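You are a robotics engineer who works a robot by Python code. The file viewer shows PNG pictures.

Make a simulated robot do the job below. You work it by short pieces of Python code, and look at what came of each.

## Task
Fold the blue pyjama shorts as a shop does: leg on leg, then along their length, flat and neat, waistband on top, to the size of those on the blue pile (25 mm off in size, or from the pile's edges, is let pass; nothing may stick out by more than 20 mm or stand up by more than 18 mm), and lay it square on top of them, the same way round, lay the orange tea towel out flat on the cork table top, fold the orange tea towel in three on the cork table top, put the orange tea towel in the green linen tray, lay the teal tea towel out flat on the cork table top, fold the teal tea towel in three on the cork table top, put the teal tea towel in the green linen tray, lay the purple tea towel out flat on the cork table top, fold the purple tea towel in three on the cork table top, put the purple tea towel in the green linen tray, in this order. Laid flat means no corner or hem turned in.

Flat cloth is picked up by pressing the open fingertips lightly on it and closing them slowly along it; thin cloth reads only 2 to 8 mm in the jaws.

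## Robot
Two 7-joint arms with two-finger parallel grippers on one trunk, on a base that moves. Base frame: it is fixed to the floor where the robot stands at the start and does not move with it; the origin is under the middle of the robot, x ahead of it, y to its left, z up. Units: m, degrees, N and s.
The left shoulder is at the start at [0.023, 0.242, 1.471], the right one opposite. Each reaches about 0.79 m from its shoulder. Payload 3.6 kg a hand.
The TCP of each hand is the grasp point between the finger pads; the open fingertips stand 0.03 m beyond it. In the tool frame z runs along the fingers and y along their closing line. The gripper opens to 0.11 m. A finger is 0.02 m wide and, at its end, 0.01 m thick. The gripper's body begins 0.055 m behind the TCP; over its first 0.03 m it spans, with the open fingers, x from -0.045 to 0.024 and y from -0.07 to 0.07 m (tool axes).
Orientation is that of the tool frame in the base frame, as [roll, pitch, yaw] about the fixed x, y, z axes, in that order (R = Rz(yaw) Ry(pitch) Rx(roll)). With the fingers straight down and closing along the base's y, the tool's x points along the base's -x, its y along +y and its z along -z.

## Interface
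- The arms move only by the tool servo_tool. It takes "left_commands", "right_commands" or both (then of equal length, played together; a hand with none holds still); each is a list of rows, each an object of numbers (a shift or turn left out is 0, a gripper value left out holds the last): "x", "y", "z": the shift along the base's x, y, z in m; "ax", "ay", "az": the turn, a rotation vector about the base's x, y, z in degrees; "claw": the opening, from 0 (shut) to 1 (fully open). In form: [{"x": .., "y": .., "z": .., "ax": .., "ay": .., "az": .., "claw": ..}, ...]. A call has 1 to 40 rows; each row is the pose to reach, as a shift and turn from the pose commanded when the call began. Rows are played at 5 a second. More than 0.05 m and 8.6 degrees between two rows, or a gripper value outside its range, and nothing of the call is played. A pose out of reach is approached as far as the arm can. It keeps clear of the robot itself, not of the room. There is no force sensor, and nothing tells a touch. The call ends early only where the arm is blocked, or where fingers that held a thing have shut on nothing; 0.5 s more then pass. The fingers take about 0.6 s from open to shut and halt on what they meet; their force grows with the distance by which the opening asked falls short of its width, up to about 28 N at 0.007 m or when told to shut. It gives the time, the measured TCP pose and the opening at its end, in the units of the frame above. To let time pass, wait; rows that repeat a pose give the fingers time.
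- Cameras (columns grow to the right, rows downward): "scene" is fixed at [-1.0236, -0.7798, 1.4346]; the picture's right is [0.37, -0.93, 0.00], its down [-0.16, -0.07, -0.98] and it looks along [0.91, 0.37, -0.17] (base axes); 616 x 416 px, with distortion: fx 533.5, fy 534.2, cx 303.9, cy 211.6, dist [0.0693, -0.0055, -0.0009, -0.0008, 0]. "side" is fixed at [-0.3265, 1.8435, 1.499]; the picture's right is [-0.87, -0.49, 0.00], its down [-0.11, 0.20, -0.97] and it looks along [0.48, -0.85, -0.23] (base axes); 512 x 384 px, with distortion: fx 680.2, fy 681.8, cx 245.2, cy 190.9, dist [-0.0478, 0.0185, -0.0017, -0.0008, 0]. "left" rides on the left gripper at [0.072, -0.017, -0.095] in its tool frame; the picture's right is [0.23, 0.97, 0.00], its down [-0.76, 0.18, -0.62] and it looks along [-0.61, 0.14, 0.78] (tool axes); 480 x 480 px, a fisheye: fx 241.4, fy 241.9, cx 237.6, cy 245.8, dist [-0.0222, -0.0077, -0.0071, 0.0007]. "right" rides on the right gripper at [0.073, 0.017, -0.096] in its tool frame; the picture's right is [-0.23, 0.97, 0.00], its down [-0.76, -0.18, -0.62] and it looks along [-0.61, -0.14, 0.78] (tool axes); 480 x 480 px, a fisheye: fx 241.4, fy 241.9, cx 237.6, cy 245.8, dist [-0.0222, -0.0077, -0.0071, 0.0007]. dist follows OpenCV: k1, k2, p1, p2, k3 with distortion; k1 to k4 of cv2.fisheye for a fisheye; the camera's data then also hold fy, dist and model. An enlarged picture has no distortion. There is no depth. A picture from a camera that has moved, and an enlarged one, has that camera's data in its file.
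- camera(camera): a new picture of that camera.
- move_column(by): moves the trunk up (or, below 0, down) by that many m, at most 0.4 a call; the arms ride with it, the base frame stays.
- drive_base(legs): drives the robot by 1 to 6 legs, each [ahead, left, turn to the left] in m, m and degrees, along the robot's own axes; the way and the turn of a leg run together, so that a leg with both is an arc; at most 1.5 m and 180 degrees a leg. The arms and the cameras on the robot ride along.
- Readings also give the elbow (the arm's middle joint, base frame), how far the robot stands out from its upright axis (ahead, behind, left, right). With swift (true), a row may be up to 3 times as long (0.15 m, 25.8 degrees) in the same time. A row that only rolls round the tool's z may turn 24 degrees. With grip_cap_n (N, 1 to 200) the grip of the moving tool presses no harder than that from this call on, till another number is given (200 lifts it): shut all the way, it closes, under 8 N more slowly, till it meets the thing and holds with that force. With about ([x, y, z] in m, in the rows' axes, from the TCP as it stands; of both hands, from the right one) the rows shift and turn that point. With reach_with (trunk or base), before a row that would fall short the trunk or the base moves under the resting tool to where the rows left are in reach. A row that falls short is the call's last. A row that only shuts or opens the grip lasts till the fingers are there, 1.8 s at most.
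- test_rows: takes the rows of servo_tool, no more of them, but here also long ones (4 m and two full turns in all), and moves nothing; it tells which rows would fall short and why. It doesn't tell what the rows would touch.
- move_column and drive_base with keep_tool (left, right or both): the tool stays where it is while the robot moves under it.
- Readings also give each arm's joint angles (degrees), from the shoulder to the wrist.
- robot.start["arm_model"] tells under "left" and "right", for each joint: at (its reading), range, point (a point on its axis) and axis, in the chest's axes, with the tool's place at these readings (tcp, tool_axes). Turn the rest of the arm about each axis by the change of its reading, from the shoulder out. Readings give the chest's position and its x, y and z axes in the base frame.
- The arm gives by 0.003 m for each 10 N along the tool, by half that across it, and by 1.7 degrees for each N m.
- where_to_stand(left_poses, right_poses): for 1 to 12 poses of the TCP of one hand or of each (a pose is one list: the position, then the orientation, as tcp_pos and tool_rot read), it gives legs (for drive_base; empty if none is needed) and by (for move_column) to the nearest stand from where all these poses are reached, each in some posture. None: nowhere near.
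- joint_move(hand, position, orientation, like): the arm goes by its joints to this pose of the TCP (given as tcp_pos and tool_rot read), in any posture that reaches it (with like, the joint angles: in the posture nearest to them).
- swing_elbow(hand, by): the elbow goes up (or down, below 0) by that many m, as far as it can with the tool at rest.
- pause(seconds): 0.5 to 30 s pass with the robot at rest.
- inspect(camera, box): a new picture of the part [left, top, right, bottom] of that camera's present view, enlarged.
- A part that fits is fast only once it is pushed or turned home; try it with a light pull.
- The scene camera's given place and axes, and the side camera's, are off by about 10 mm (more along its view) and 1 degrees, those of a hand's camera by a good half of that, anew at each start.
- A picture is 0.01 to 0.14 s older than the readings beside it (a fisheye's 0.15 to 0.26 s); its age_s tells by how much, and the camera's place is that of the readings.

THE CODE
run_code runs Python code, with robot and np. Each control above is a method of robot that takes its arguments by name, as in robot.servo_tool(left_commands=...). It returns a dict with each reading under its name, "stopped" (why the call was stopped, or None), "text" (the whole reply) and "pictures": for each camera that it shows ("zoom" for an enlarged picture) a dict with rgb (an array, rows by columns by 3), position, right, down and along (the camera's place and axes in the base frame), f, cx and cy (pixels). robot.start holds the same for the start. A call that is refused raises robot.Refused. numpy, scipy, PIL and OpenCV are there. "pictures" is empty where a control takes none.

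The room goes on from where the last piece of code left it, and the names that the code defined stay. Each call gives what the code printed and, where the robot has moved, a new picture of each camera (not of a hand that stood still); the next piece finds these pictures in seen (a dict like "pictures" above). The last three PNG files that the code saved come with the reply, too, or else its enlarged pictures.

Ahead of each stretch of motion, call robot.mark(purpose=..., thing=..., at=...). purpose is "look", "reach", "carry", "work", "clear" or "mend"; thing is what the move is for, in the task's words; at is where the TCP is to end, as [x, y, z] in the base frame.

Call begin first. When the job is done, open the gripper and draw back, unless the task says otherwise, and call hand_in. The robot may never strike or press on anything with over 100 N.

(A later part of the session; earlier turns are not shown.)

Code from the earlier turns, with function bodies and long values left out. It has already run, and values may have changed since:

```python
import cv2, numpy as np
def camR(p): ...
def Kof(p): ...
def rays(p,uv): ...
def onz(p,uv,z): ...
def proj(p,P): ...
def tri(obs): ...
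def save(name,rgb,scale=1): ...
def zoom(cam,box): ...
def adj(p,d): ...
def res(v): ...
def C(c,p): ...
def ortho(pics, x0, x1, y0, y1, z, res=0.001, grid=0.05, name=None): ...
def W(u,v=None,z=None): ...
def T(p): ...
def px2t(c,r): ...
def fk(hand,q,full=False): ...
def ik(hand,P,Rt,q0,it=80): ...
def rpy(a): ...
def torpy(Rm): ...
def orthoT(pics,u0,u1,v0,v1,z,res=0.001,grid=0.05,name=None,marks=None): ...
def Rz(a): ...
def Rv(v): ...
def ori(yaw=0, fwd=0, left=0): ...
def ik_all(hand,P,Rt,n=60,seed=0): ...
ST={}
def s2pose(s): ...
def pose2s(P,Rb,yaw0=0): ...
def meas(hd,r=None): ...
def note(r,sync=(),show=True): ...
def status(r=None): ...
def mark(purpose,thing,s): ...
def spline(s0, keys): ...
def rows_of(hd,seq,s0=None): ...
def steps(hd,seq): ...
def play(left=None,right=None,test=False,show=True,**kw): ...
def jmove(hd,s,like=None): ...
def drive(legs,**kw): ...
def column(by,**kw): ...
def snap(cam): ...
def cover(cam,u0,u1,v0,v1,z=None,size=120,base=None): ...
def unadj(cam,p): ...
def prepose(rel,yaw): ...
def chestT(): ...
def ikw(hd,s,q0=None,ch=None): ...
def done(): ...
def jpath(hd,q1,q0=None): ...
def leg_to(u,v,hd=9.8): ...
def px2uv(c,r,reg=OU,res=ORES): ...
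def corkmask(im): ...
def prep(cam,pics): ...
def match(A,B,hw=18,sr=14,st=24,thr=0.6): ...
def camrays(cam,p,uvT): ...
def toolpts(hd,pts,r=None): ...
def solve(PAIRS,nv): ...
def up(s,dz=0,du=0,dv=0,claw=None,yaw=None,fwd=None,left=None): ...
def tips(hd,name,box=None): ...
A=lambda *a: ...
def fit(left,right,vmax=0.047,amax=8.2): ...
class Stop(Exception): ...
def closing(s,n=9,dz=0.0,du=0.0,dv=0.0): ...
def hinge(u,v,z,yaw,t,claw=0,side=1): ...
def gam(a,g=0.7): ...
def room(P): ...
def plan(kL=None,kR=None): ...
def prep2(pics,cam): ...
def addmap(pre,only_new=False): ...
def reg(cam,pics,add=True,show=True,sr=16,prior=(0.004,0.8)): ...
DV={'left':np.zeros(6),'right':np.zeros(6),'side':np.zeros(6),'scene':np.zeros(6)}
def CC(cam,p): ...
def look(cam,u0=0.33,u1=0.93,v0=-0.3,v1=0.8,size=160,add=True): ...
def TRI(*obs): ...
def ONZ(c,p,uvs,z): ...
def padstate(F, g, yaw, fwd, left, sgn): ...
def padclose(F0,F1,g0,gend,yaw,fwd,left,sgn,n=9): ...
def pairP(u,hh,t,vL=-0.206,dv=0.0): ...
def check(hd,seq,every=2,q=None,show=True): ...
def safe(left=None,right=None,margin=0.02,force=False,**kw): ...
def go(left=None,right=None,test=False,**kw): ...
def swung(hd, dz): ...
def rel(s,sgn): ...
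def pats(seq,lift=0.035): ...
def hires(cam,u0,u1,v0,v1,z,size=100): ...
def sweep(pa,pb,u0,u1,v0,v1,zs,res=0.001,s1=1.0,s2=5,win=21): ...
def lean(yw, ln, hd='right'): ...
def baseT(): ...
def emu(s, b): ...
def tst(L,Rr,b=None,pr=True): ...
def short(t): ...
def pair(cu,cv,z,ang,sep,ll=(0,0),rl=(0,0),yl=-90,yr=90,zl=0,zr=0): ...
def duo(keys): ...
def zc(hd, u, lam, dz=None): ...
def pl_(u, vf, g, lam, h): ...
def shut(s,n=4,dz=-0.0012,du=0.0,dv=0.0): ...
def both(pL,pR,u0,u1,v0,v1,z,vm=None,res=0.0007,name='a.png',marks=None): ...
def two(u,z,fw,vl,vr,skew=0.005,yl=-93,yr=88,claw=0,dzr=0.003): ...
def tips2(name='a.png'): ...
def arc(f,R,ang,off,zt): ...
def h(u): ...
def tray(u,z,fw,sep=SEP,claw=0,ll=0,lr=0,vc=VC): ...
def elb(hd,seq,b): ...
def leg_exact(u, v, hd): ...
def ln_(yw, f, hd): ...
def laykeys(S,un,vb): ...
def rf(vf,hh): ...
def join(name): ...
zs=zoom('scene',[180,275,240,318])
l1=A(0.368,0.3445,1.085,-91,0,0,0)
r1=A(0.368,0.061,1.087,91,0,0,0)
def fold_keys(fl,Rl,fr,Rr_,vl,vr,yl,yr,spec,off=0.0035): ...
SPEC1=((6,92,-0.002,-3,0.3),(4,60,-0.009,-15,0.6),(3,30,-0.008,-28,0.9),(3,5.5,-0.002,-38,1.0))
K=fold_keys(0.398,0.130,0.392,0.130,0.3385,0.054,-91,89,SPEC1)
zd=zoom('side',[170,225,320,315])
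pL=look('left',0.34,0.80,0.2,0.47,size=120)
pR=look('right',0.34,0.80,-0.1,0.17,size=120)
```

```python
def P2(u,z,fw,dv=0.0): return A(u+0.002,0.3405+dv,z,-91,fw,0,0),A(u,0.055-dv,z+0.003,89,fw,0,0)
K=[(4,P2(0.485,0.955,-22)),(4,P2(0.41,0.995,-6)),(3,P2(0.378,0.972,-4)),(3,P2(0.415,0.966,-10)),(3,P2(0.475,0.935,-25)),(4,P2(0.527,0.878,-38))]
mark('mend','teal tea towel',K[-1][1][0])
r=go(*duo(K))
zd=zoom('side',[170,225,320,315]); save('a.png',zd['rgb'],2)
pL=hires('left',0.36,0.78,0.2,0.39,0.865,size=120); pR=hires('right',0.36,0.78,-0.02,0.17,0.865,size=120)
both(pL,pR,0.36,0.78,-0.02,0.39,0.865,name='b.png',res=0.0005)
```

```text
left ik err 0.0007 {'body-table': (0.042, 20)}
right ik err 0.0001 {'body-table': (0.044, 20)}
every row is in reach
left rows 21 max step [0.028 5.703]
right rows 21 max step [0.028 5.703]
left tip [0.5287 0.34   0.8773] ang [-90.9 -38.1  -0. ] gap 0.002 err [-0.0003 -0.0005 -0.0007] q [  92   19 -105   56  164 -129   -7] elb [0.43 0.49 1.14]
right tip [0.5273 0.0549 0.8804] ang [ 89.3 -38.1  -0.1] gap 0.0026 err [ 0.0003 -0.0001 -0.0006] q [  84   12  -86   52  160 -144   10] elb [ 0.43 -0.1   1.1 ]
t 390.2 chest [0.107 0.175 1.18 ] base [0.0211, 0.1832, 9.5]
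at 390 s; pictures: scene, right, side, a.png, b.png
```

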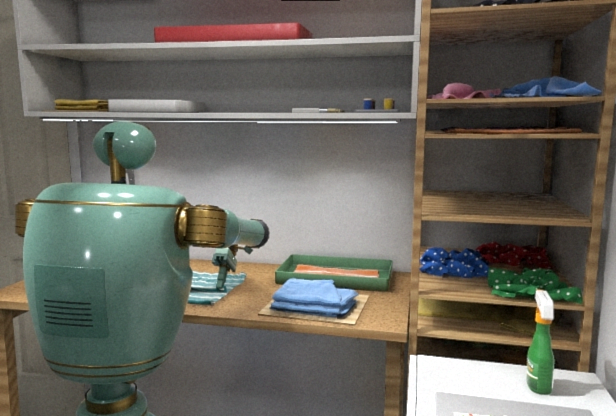

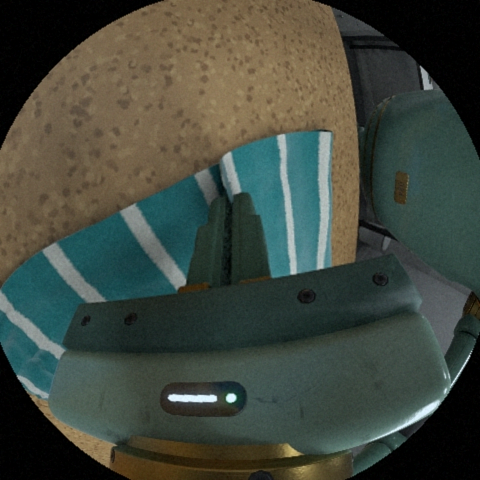

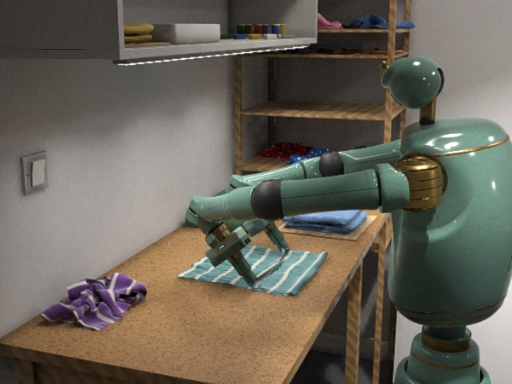

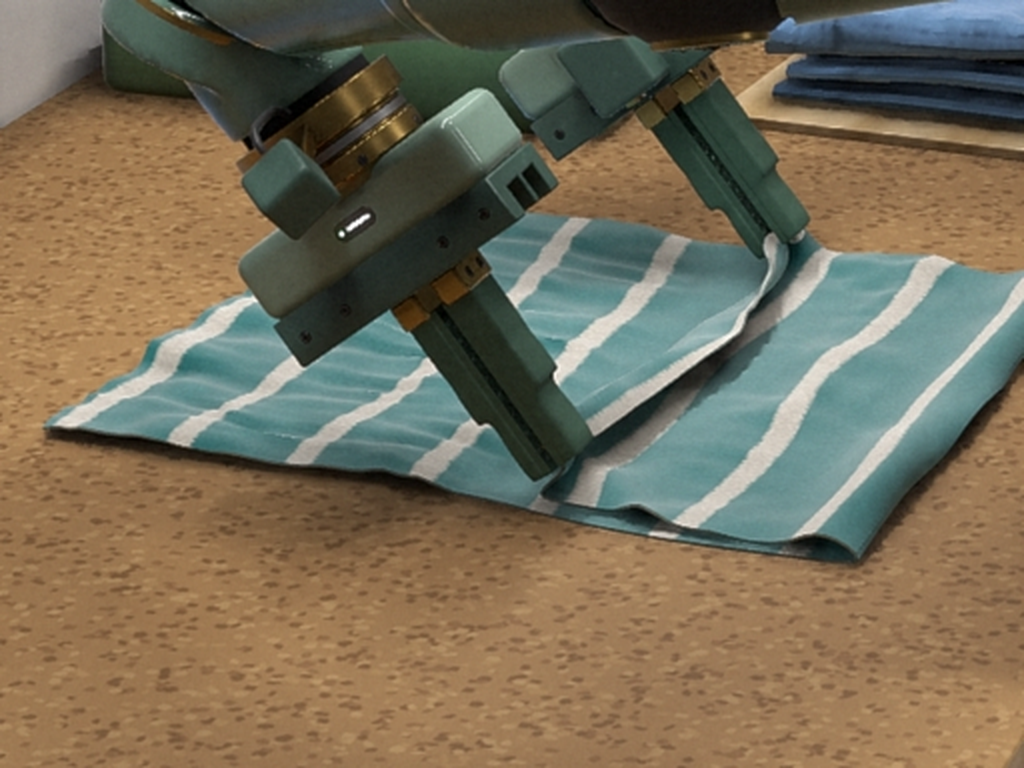

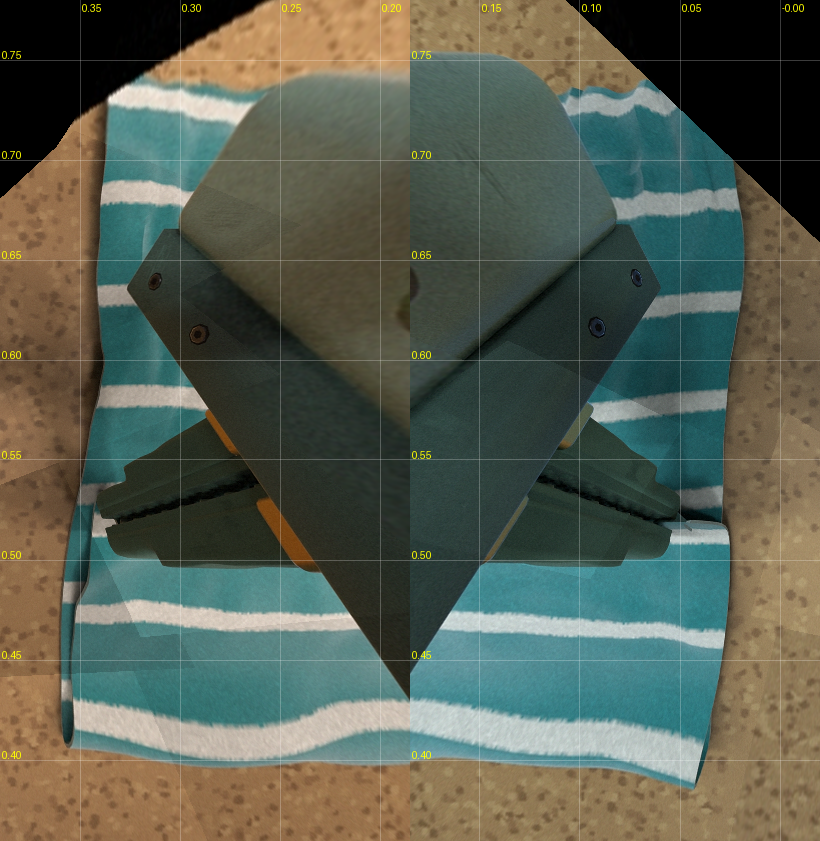

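```python
K=[(3,(A(0.545,0.3405,0.876,-91,-38,0,0),A(0.539,0.055,0.879,89,-38,0,0))),
   (3,(A(0.552,0.3405,0.884,-91,-34,0,0.3),A(0.546,0.055,0.887,89,-34,0,0.3))),
   (4,(A(0.59,0.338,0.905,-91,-15,0,0.31),A(0.584,0.055,0.908,89,-15,0,0.31)))]
mark('clear','teal tea towel',K[-1][1][0])
r=go(*duo(K))
pL=hires('left',0.36,0.78,0.2,0.39,0.865,size=120); pR=hires('right',0.36,0.78,-0.02,0.17,0.865,size=120)
both(pL,pR,0.36,0.78,-0.02,0.39,0.865,name='b.png',res=0.0005)
zd=zoom('side',[170,225,320,315]); save('a.png',zd['rgb'],2)
```

```text
left ik err 0.0005 {'body-table': (0.04, 2)}
right ik err 0.0001 {'body-table': (0.042, 2)}
every row is in reach
left rows 10 max step [0.012 5.776]
right rows 10 max step [0.012 5.776]
left tip [0.5905 0.3379 0.9045] ang [-91.1 -15.   -0.1] gap 0.033 err [ 0.0005 -0.0001 -0.0005] q [  94   25  -92   69  137 -116   -8] elb [0.42 0.52 1.15]
right tip [0.5849 0.0552 0.9079] ang [ 89.1 -14.8   0. ] gap 0.0328 err [ 0.0009  0.0002 -0.0001] q [  84   17  -74   67  132 -132    8] elb [ 0.42 -0.13  1.11]
t 392.7 chest [0.107 0.175 1.18 ] base [0.0211, 0.1832, 9.5]
at 393 s; pictures: scene, right, left, side, b.png, a.png
```

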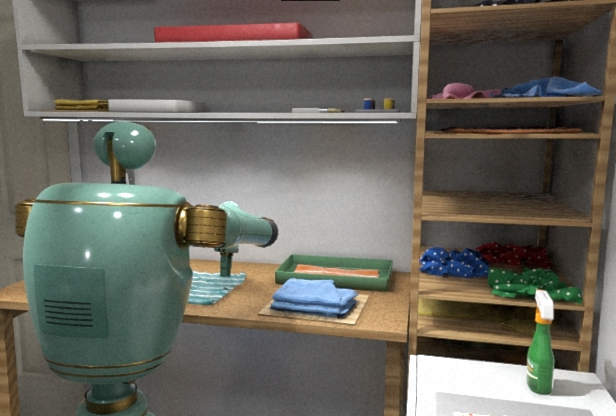

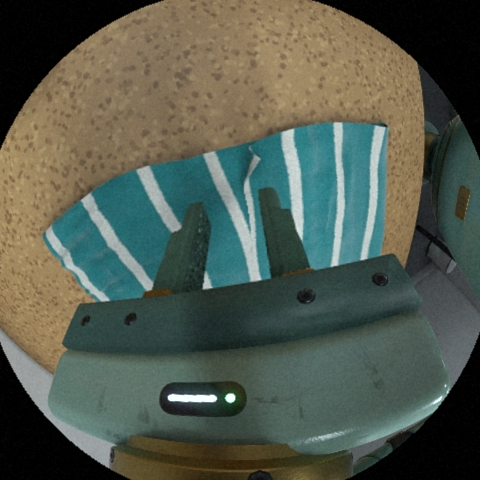

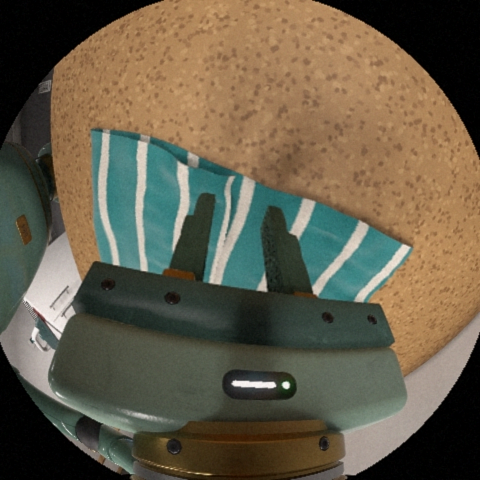

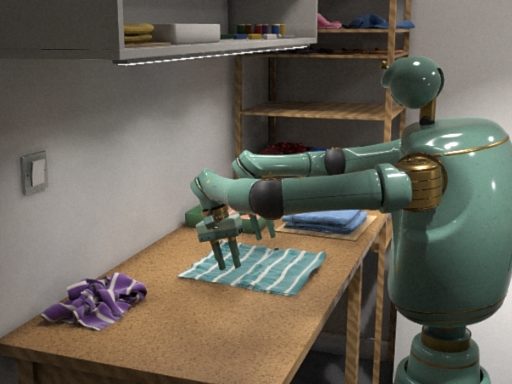

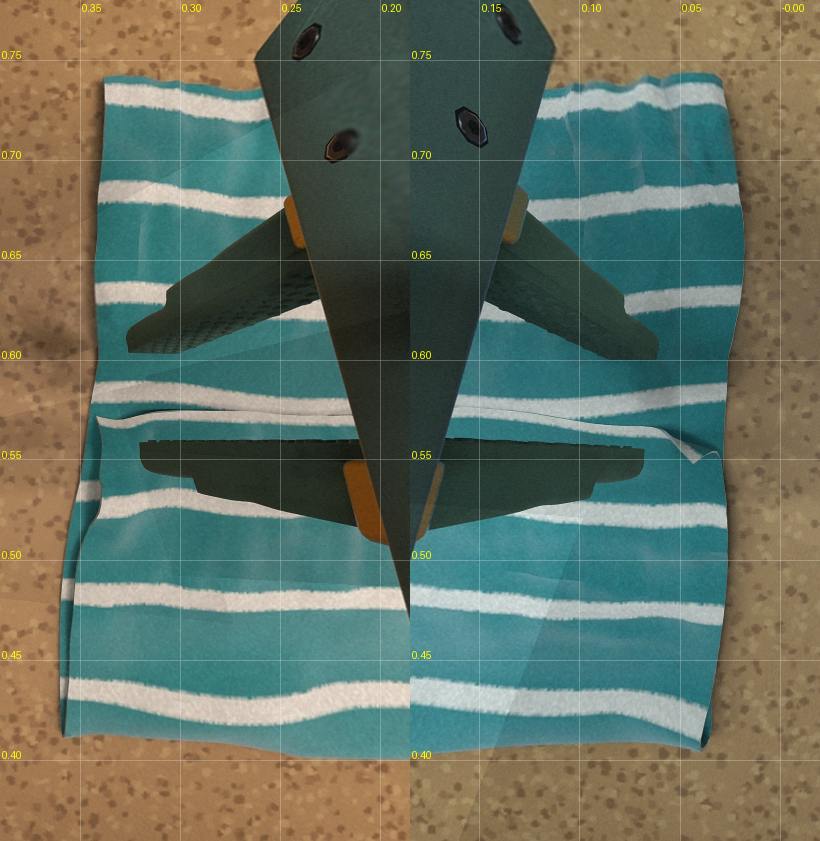

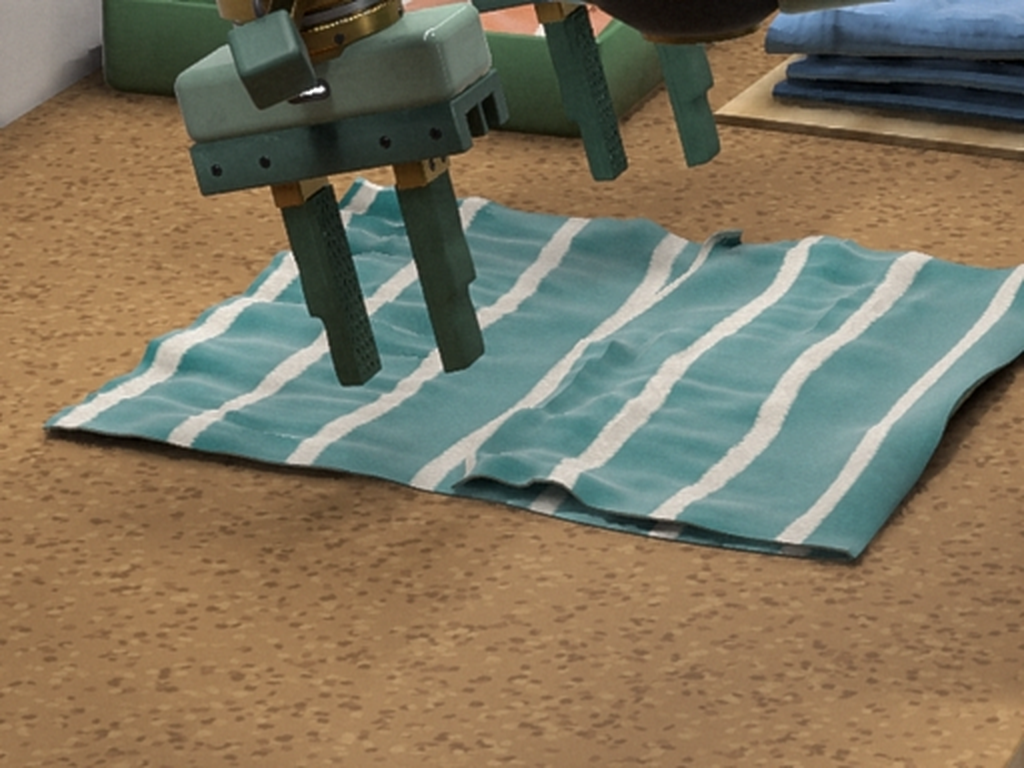

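```python
hl=A(0.72,0.325,0.91,-91,0,0,0.31); hr=A(0.72,0.052,0.913,90,0,0,0.31)
mark('reach','teal tea towel',hl)
b=baseT(); r=drive([leg_exact(b[0]+0.037,b[1]+0.006,0)])
r=go([(5,hl)],[(5,hr)])
pL=look('left',0.6,0.85,0.2,0.47,size=110); pR=look('right',0.6,0.85,-0.1,0.17,size=110)
orthoT(pL,0.66,0.78,0.26,0.38,0.863,res=0.0002,grid=0.02,name='t1.png'); orthoT(pR,0.66,0.78,-0.01,0.11,0.863,res=0.0002,grid=0.02,name='t2.png'); join('a.png')
zs=zoom('scene',[205,260,255,298]); save('b.png',zs['rgb'],2)
```

```text
left tip [0.6257 0.3472 0.9049] ang [-90.8 -15.1  -0.2] gap 0.033 err [0. 0. 0.] q [  94   25  -92   69  137 -116   -8] elb [0.46 0.53 1.15]
right tip [0.6217 0.0645 0.9078] ang [ 89.5 -14.9  -0.1] gap 0.0328 err [0. 0. 0.] q [  84   17  -74   67  132 -132    8] elb [ 0.46 -0.13  1.11]
t 394.0 chest [0.143 0.181 1.18 ] base [0.0562, 0.1921, 9.6]
every row is in reach
left rows 5 max step [0.023 3.892]
right rows 5 max step [0.024 3.841]
left tip [0.7196 0.3247 0.9091] ang [-90.7  -0.2   0. ] gap 0.033 err [-0.0004 -0.0003 -0.0009] q [  93   14  -87   50  118 -106  -21] elb [0.47 0.47 1.14]
right tip [0.7208 0.0516 0.9127] ang [89.9 -0.2 -0.1] gap 0.0328 err [ 0.0008 -0.0004 -0.0003] q [  85   10  -66   48  106 -119  -15] elb [ 0.47 -0.09  1.11]
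t 395.6 chest [0.144 0.181 1.18 ] base [0.0561, 0.1921, 9.6]
left reg n 148 med 0.05 mm; rot [-0.3   0.27 -0.04] true-told tip mm [-2.4 -2.4  2.4]
right reg n 119 med 0.12 mm; rot [0.22 0.22 0.32] true-told tip mm [-3.4  1.8 -3.5]
at 396 s; pictures: scene, right, left, side, a.png, b.png
```

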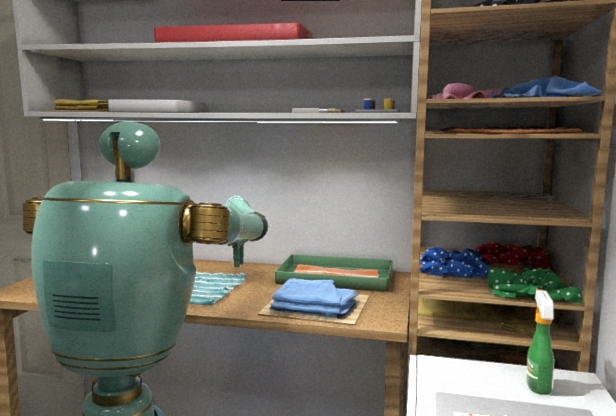

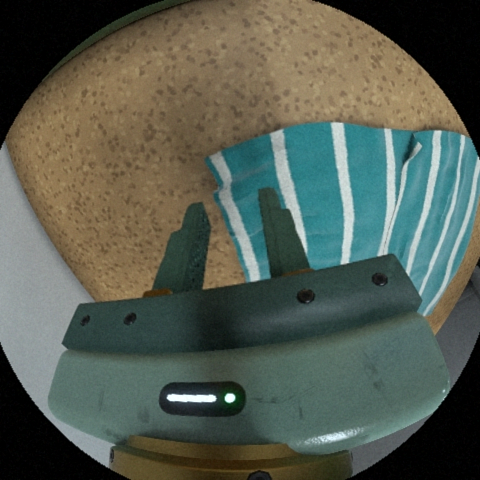

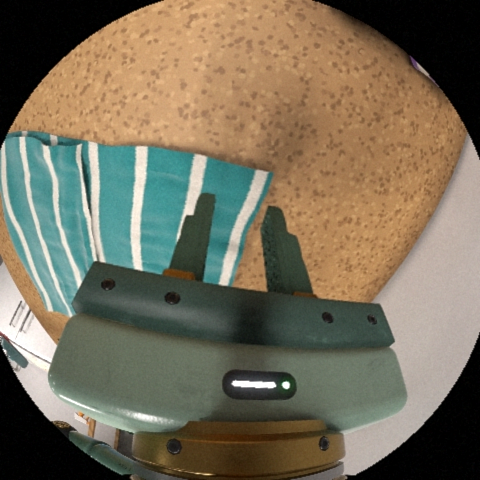

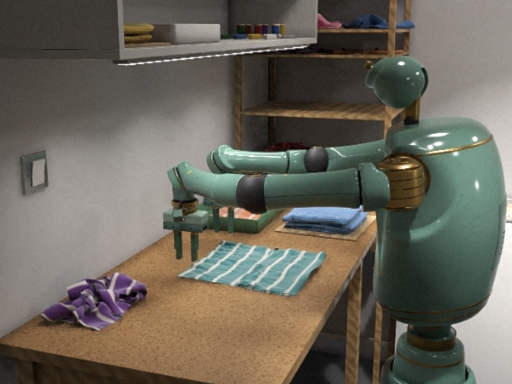

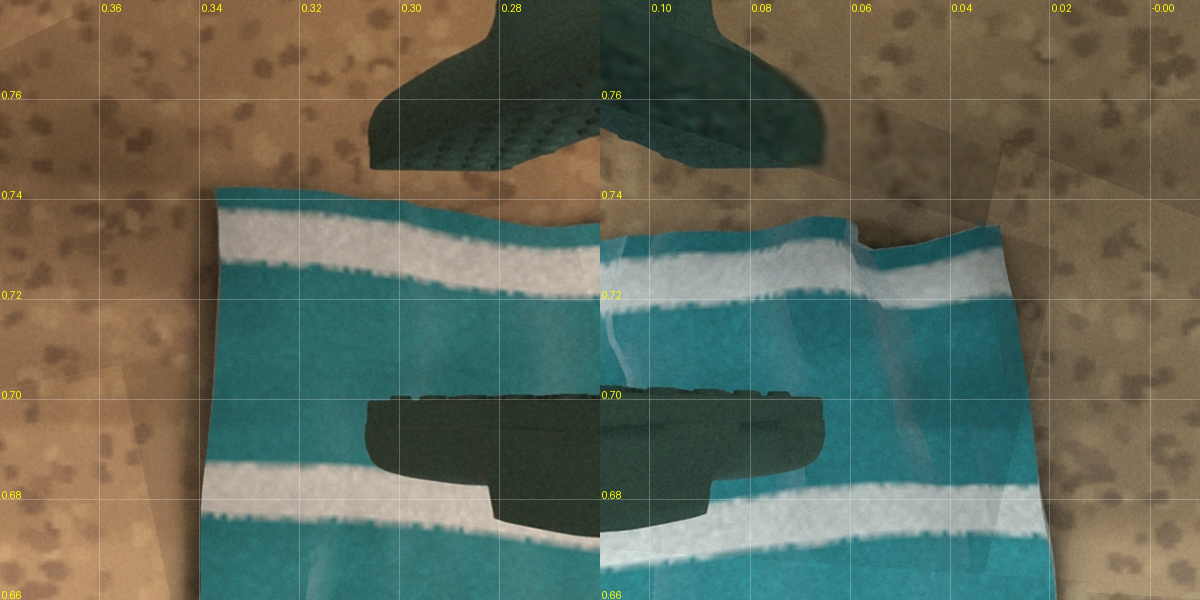

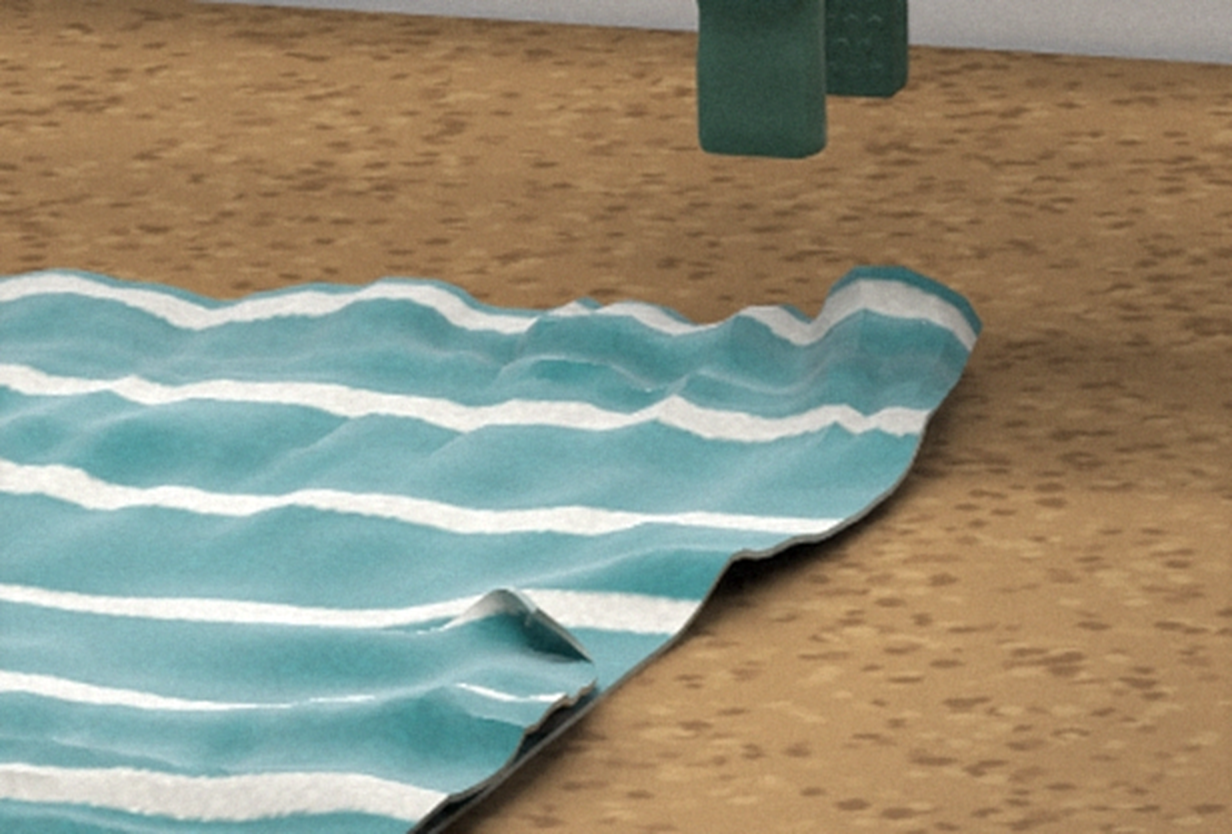

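```python
gl=A(0.7324,0.3254,0.8592,-92,0.2,0,0.31); gr=A(0.725,0.044,0.8652,92,-0.8,0,0.31)
mark('reach','teal tea towel',gl)
r=go([(4,up(gl,0.018)),(3,gl)],[(4,up(gr,0.018)),(3,gr)])
tips2('a.png')
```

```text
every row is in reach
left rows 7 max step [0.01  0.338]
right rows 7 max step [0.009 0.714]
left tip [0.7327 0.3258 0.8615] ang [-92.1   0.3   0.3] gap 0.0328 err [0.0003 0.0004 0.0023] q [  88    9  -86   39  112 -100  -31] elb [0.47 0.44 1.12]
right tip [0.725  0.0433 0.8661] ang [91.9 -0.8 -0.1] gap 0.033 err [ 0.     -0.0007  0.0009] q [  82    8  -66   41   99 -112  -26] elb [ 0.46 -0.08  1.1 ]
t 397.6 chest [0.143 0.181 1.18 ] base [0.0562, 0.1921, 9.6]
at 398 s; pictures: scene, right, left, side, a.png
```

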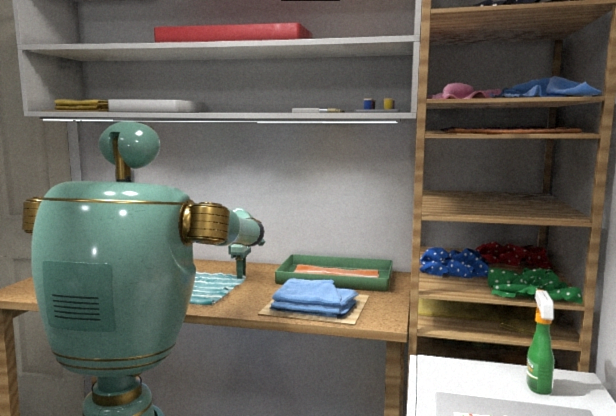

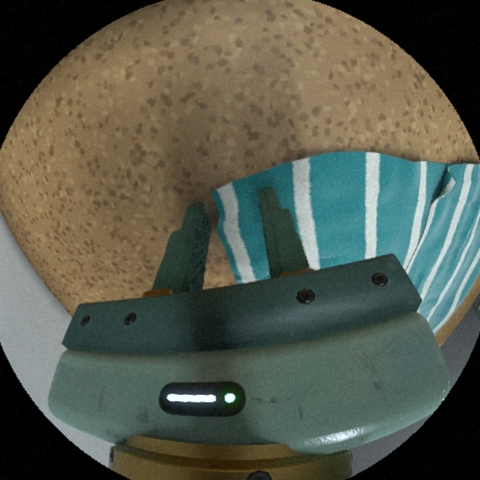

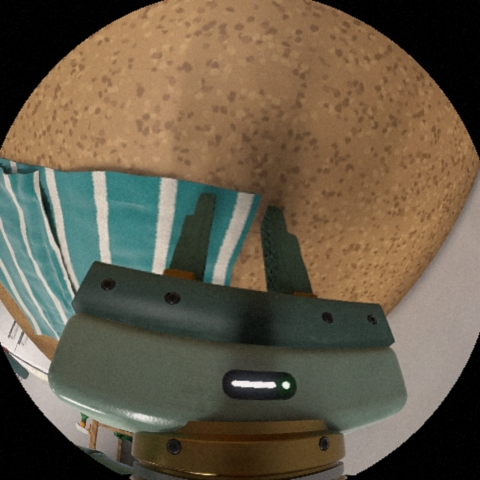

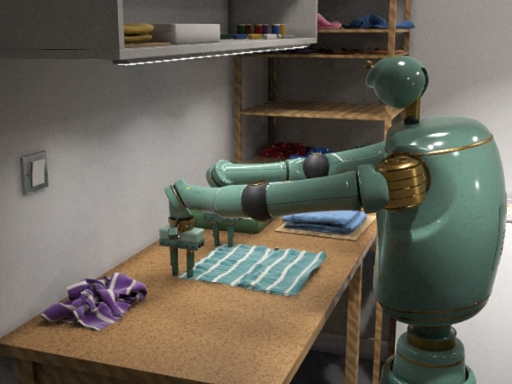

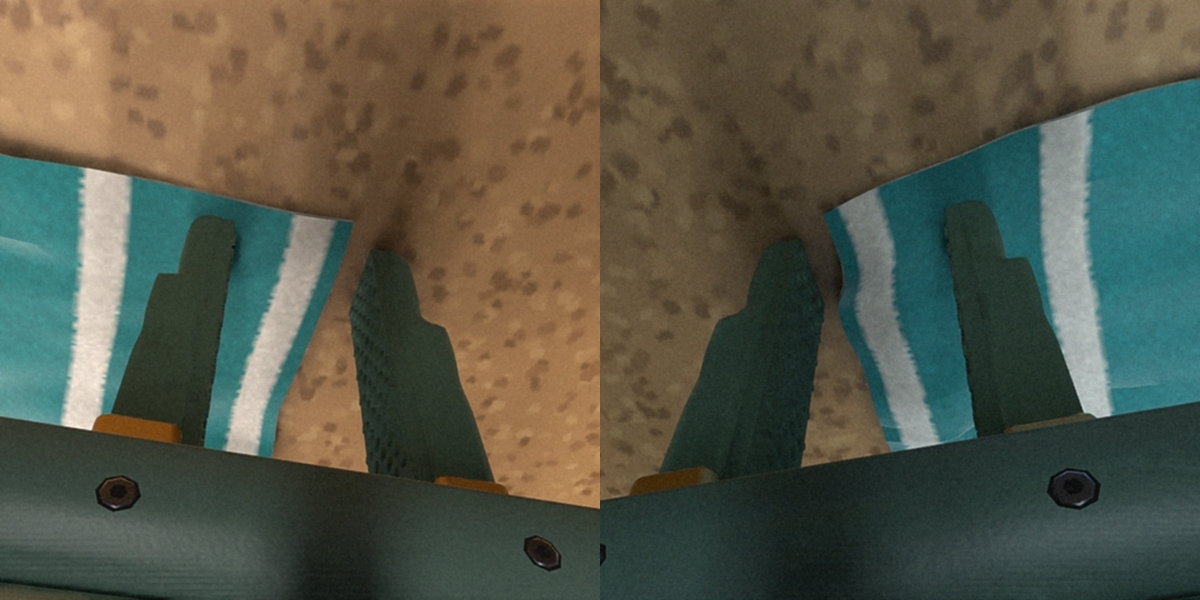

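```python
r=safe(shut(ST['left'],3,dz=-0.0002,du=-0.002),shut(ST['right'],3,dz=-0.0015,du=-0.004))
tips2()
z3=zoom('side',[160,248,220,293]); save('c.png',z3['rgb'],2)
```

```text
every row is in reach
left rows 5 max step [0.001 0.   ]
right rows 5 max step [0.001 0.   ]
left tip [0.7309 0.3248 0.8615] ang [-92.1   0.4   0.3] gap 0.0028 err [ 0.0005 -0.0006  0.0025] q [  88   10  -86   41  112 -100  -30] elb [0.47 0.45 1.12]
right tip [0.7219 0.0446 0.8664] ang [92.  -0.7 -0.1] gap 0.0028 err [0.0009 0.0006 0.0027] q [  81    8  -66   43  100 -112  -24] elb [ 0.46 -0.08  1.09]
t 403.7 chest [0.143 0.181 1.18 ] base [0.0561, 0.1921, 9.6]
at 404 s; pictures: scene, right, left, side, a.png, c.png
```

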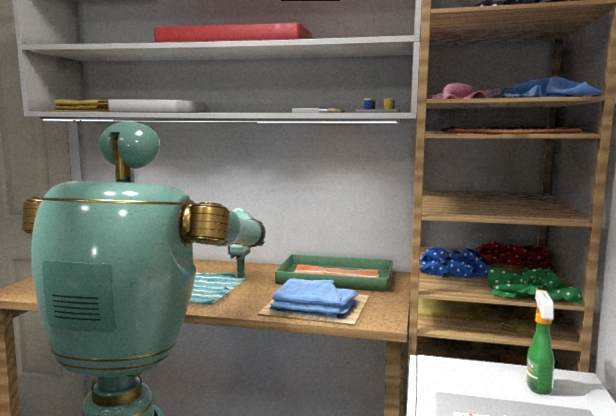

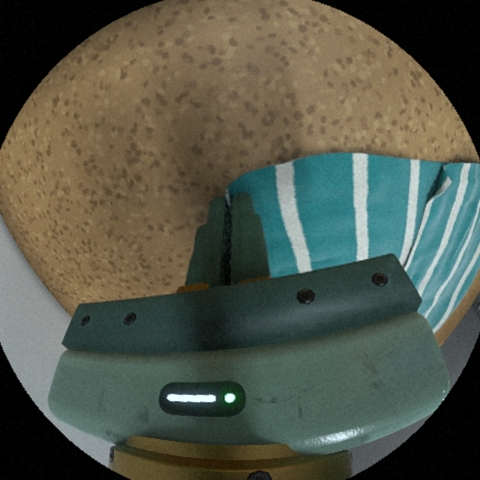

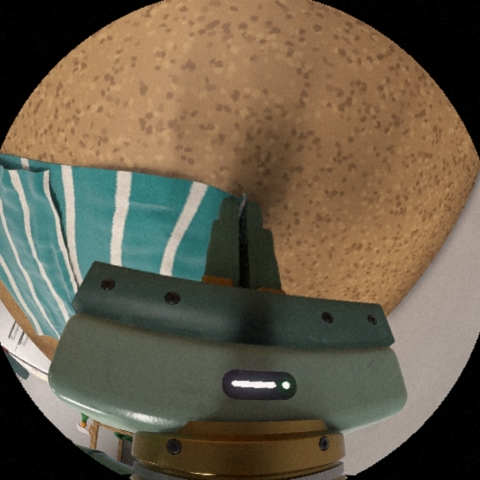

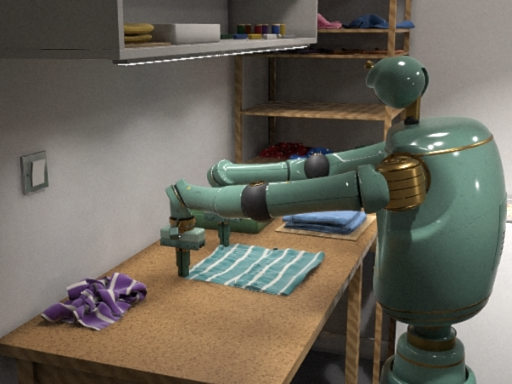

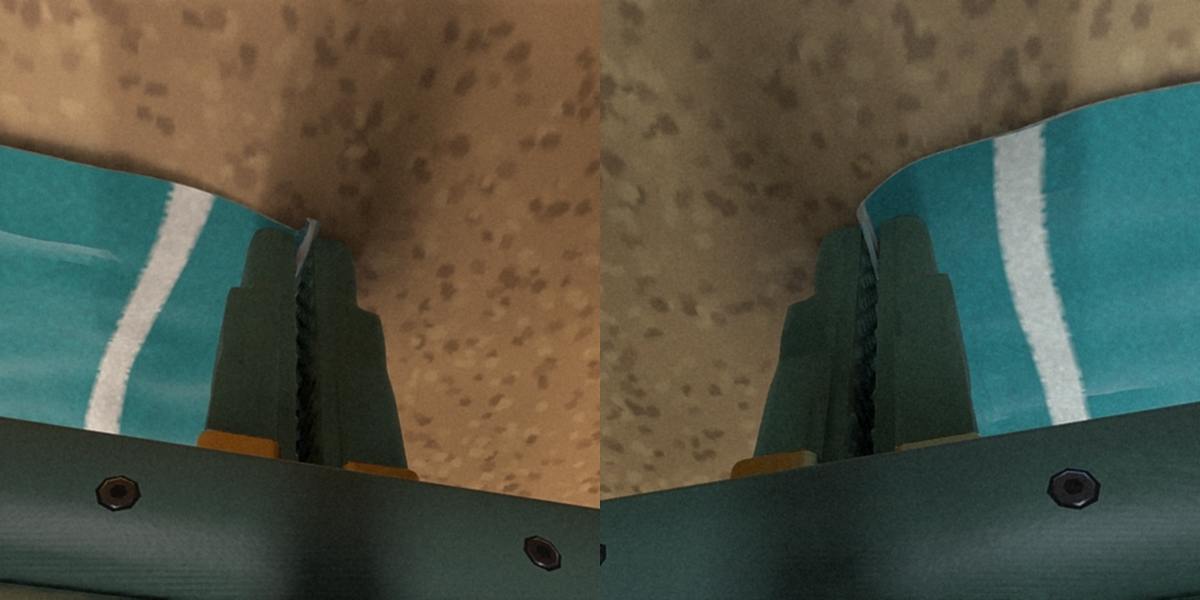

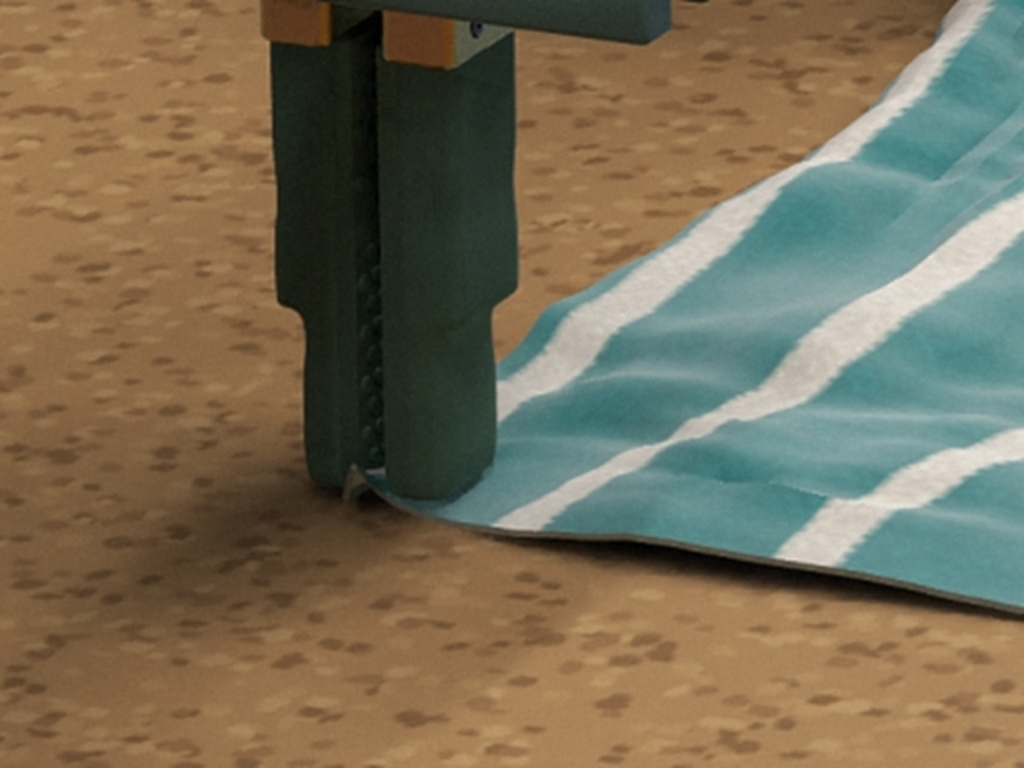

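```python
status()
```

```text
left tip [0.7309 0.3248 0.8615] ang [-92.1   0.4   0.3] gap 0.0028 err [ 0.0005 -0.0006  0.0025] q [  88   10  -86   41  112 -100  -30] elb [0.47 0.45 1.12]
right tip [0.7219 0.0446 0.8664] ang [92.  -0.7 -0.1] gap 0.0028 err [0.0009 0.0006 0.0027] q [  81    8  -66   43  100 -112  -24] elb [ 0.46 -0.08  1.09]
t 403.7 chest [0.143 0.181 1.18 ] base [0.0561, 0.1921, 9.6]
at 404 s; pictures: none, as the robot has not moved
```

```python
pS=hires('side',0.36,0.80,-0.02,0.42,0.865,size=100)
orthoT(pS,0.36,0.80,-0.02,0.42,0.866,res=0.0006,grid=0.05,name='a.png')
pC=hires('scene',0.36,0.80,-0.02,0.42,0.865,size=100)
orthoT(pC,0.36,0.80,-0.02,0.42,0.866,res=0.0006,grid=0.05,name='b.png')
z=zoom('side',[170,215,330,320]); save('c.png',z['rgb'],2)
print(baseT())
```

```text
[ 0.088   0.1797 -0.2   ]
at 404 s; pictures: a.png, b.png, c.png
```

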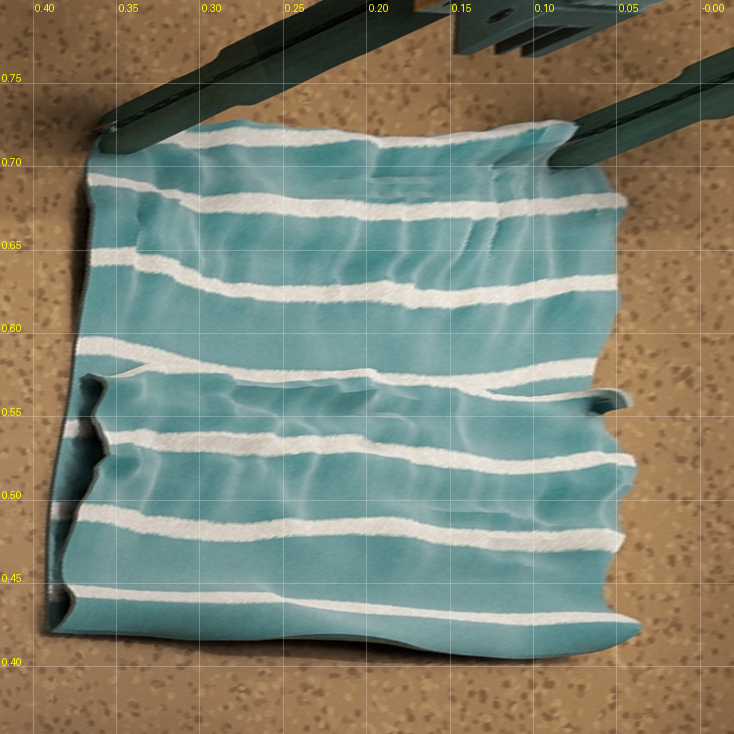

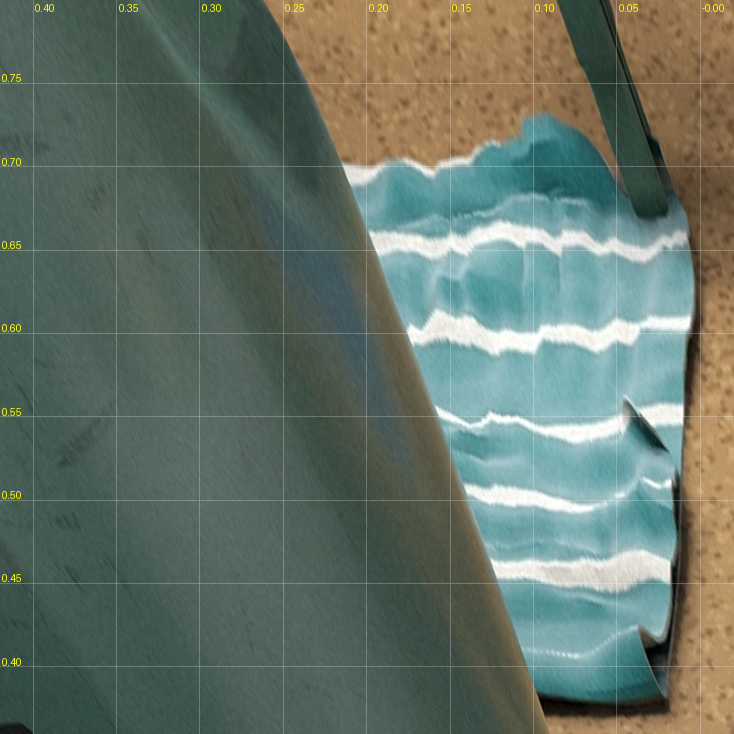

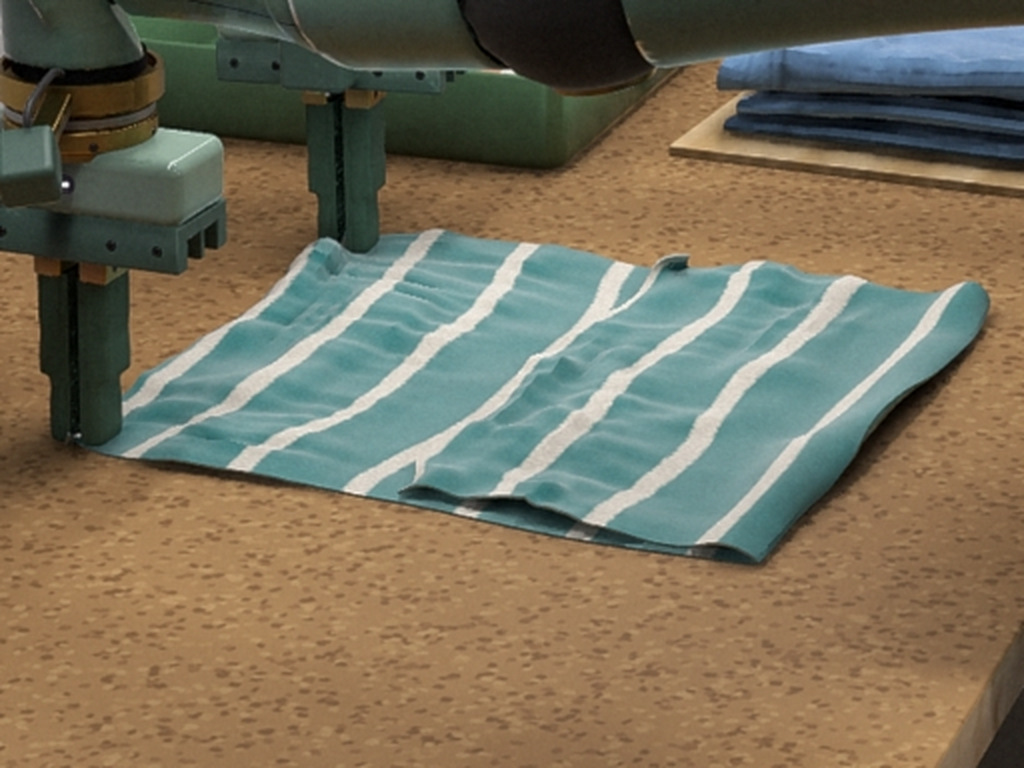

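```python
_=look('side'); _=look('scene'); print(DV)
pS=hires('side',0.36,0.80,-0.02,0.42,0.865,size=100)
orthoT(pS,0.36,0.80,-0.02,0.42,0.863,res=0.0006,grid=0.05,name='a.png',marks=[(0.727,0.325),(0.718,0.045)])
pC=hires('scene',0.36,0.80,-0.02,0.42,0.865,size=100)
orthoT(pC,0.36,0.80,-0.02,0.42,0.863,res=0.0006,grid=0.05,name='b.png',marks=[(0.727,0.325),(0.718,0.045)])
```

```text
side reg n 453 med 0.1 mm; rot [ 0.06 -0.07  0.09] 
scene reg: too few 1
{'left': array([-0.0021,  0.0023, -0.0008, -0.0042, -0.0048, -0.003 ]), 'right': array([ 0.0027, -0.0018,  0.0033, -0.0028,  0.0071, -0.0017]), 'side': array([ 0.0087, -0.0088, -0.0045, -0.0006, -0.0018,  0.001 ]), 'scene': array([0., 0., 0., 0., 0., 0.])}
at 404 s; pictures: a.png, b.png
```

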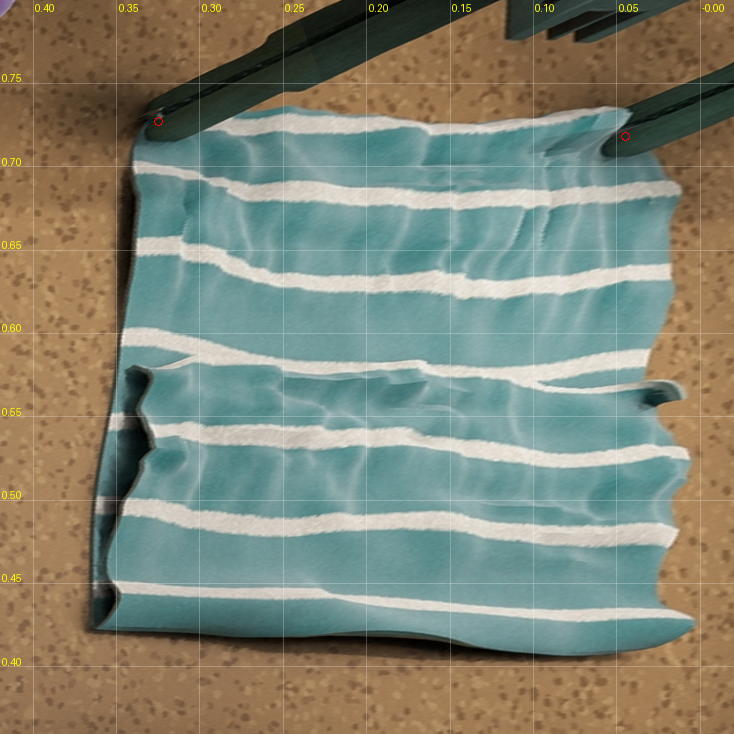

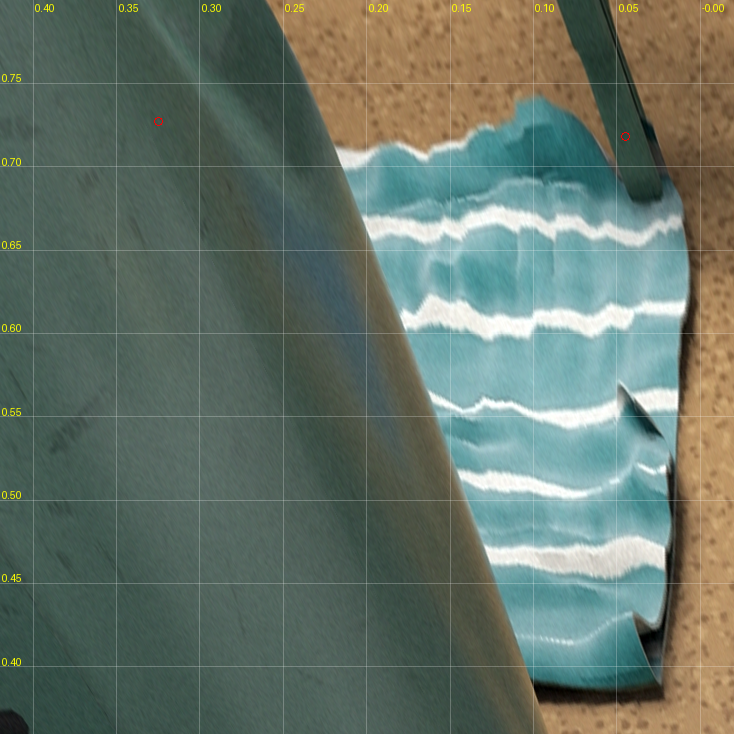

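```python
K=fold_keys(0.585,0.137,0.575,0.134,0.345,0.054,-92,88,((4,35,-0.004,-3,.15),(4,75,-0.008,0,.4),(4,115,-0.009,5,.7),(3,148,-0.007,9,.9),(3,175,-0.002,10,1)))
for n,(a,b) in K: print(n,np.round(a,3),np.round(b,3))
print(go(*duo(K),test=True))
```

```text
4 [  0.697   0.328   0.939 -92.     -3.      0.      0.   ] [ 0.685  0.046  0.941 91.4   -3.     0.     0.   ]
4 [  0.622   0.333   0.988 -92.      0.      0.      0.   ] [ 0.611  0.048  0.988 90.4    0.     0.     0.   ]
4 [  0.534   0.339   0.979 -92.      5.      0.      0.   ] [ 0.526  0.051  0.979 89.2    5.     0.     0.   ]
3 [  0.478   0.343   0.932 -92.      9.      0.      0.   ] [ 0.471  0.053  0.933 88.4    9.     0.     0.   ]
3 [  0.454   0.345   0.875 -92.     10.      0.      0.   ] [ 0.447  0.054  0.878 88.    10.     0.     0.   ]
left rows 18 max step [0.028 1.52 ]
right rows 18 max step [0.027 1.546]
every row is in reach
{'stopped': None, 'text': 'every row is in reach', 'every row is in reach': '', 'pictures': {}}
at 404 s; pictures: scene, side
```

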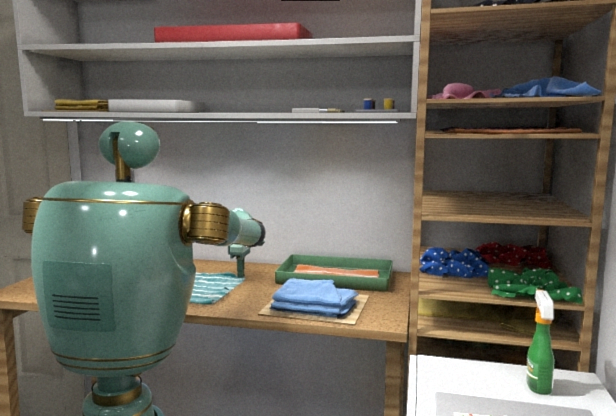

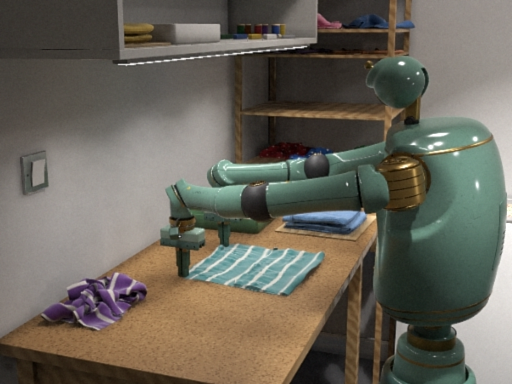

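```python
mark('work','teal tea towel',K[-1][1][0])
go(*duo(K[:4])); status()
pS=hires('side',0.36,0.70,-0.02,0.42,0.865,size=100)
orthoT(pS,0.36,0.70,-0.02,0.42,0.864,res=0.0006,grid=0.05,name='a.png')
z=zoom('side',[190,200,340,320]); save('c.png',z['rgb'],2)
```

```text
every row is in reach
left rows 15 max step [0.03  1.547]
right rows 15 max step [0.03  1.577]
left tip [0.4781 0.3413 0.9328] ang [-92.1   9.2  -0.4] gap 0.0028 err [-0.0001 -0.0018  0.0009] q [  98   46  -95  133  109 -104   28] elb [0.4  0.63 1.17]
right tip [0.4707 0.0539 0.9338] ang [88.6  8.9  0.2] gap 0.0026 err [-0.0001  0.0009  0.0005] q [  84   39  -80  132  114 -122   44] elb [ 0.42 -0.23  1.12]
t 407.2 chest [0.143 0.181 1.18 ] base [0.0561, 0.1921, 9.6]
left tip [0.4781 0.3413 0.9328] ang [-92.1   9.2  -0.4] gap 0.0028 err [-0.0001 -0.0018  0.0009] q [  98   46  -95  133  109 -104   28] elb [0.4  0.63 1.17]
right tip [0.4707 0.0539 0.9338] ang [88.6  8.9  0.2] gap 0.0026 err [-0.0001  0.0009  0.0005] q [  84   39  -80  132  114 -122   44] elb [ 0.42 -0.23  1.12]
t 407.2 chest [0.143 0.181 1.18 ] base [0.0561, 0.1921, 9.6]
at 408 s; pictures: scene, right, left, side, a.png, c.png
```

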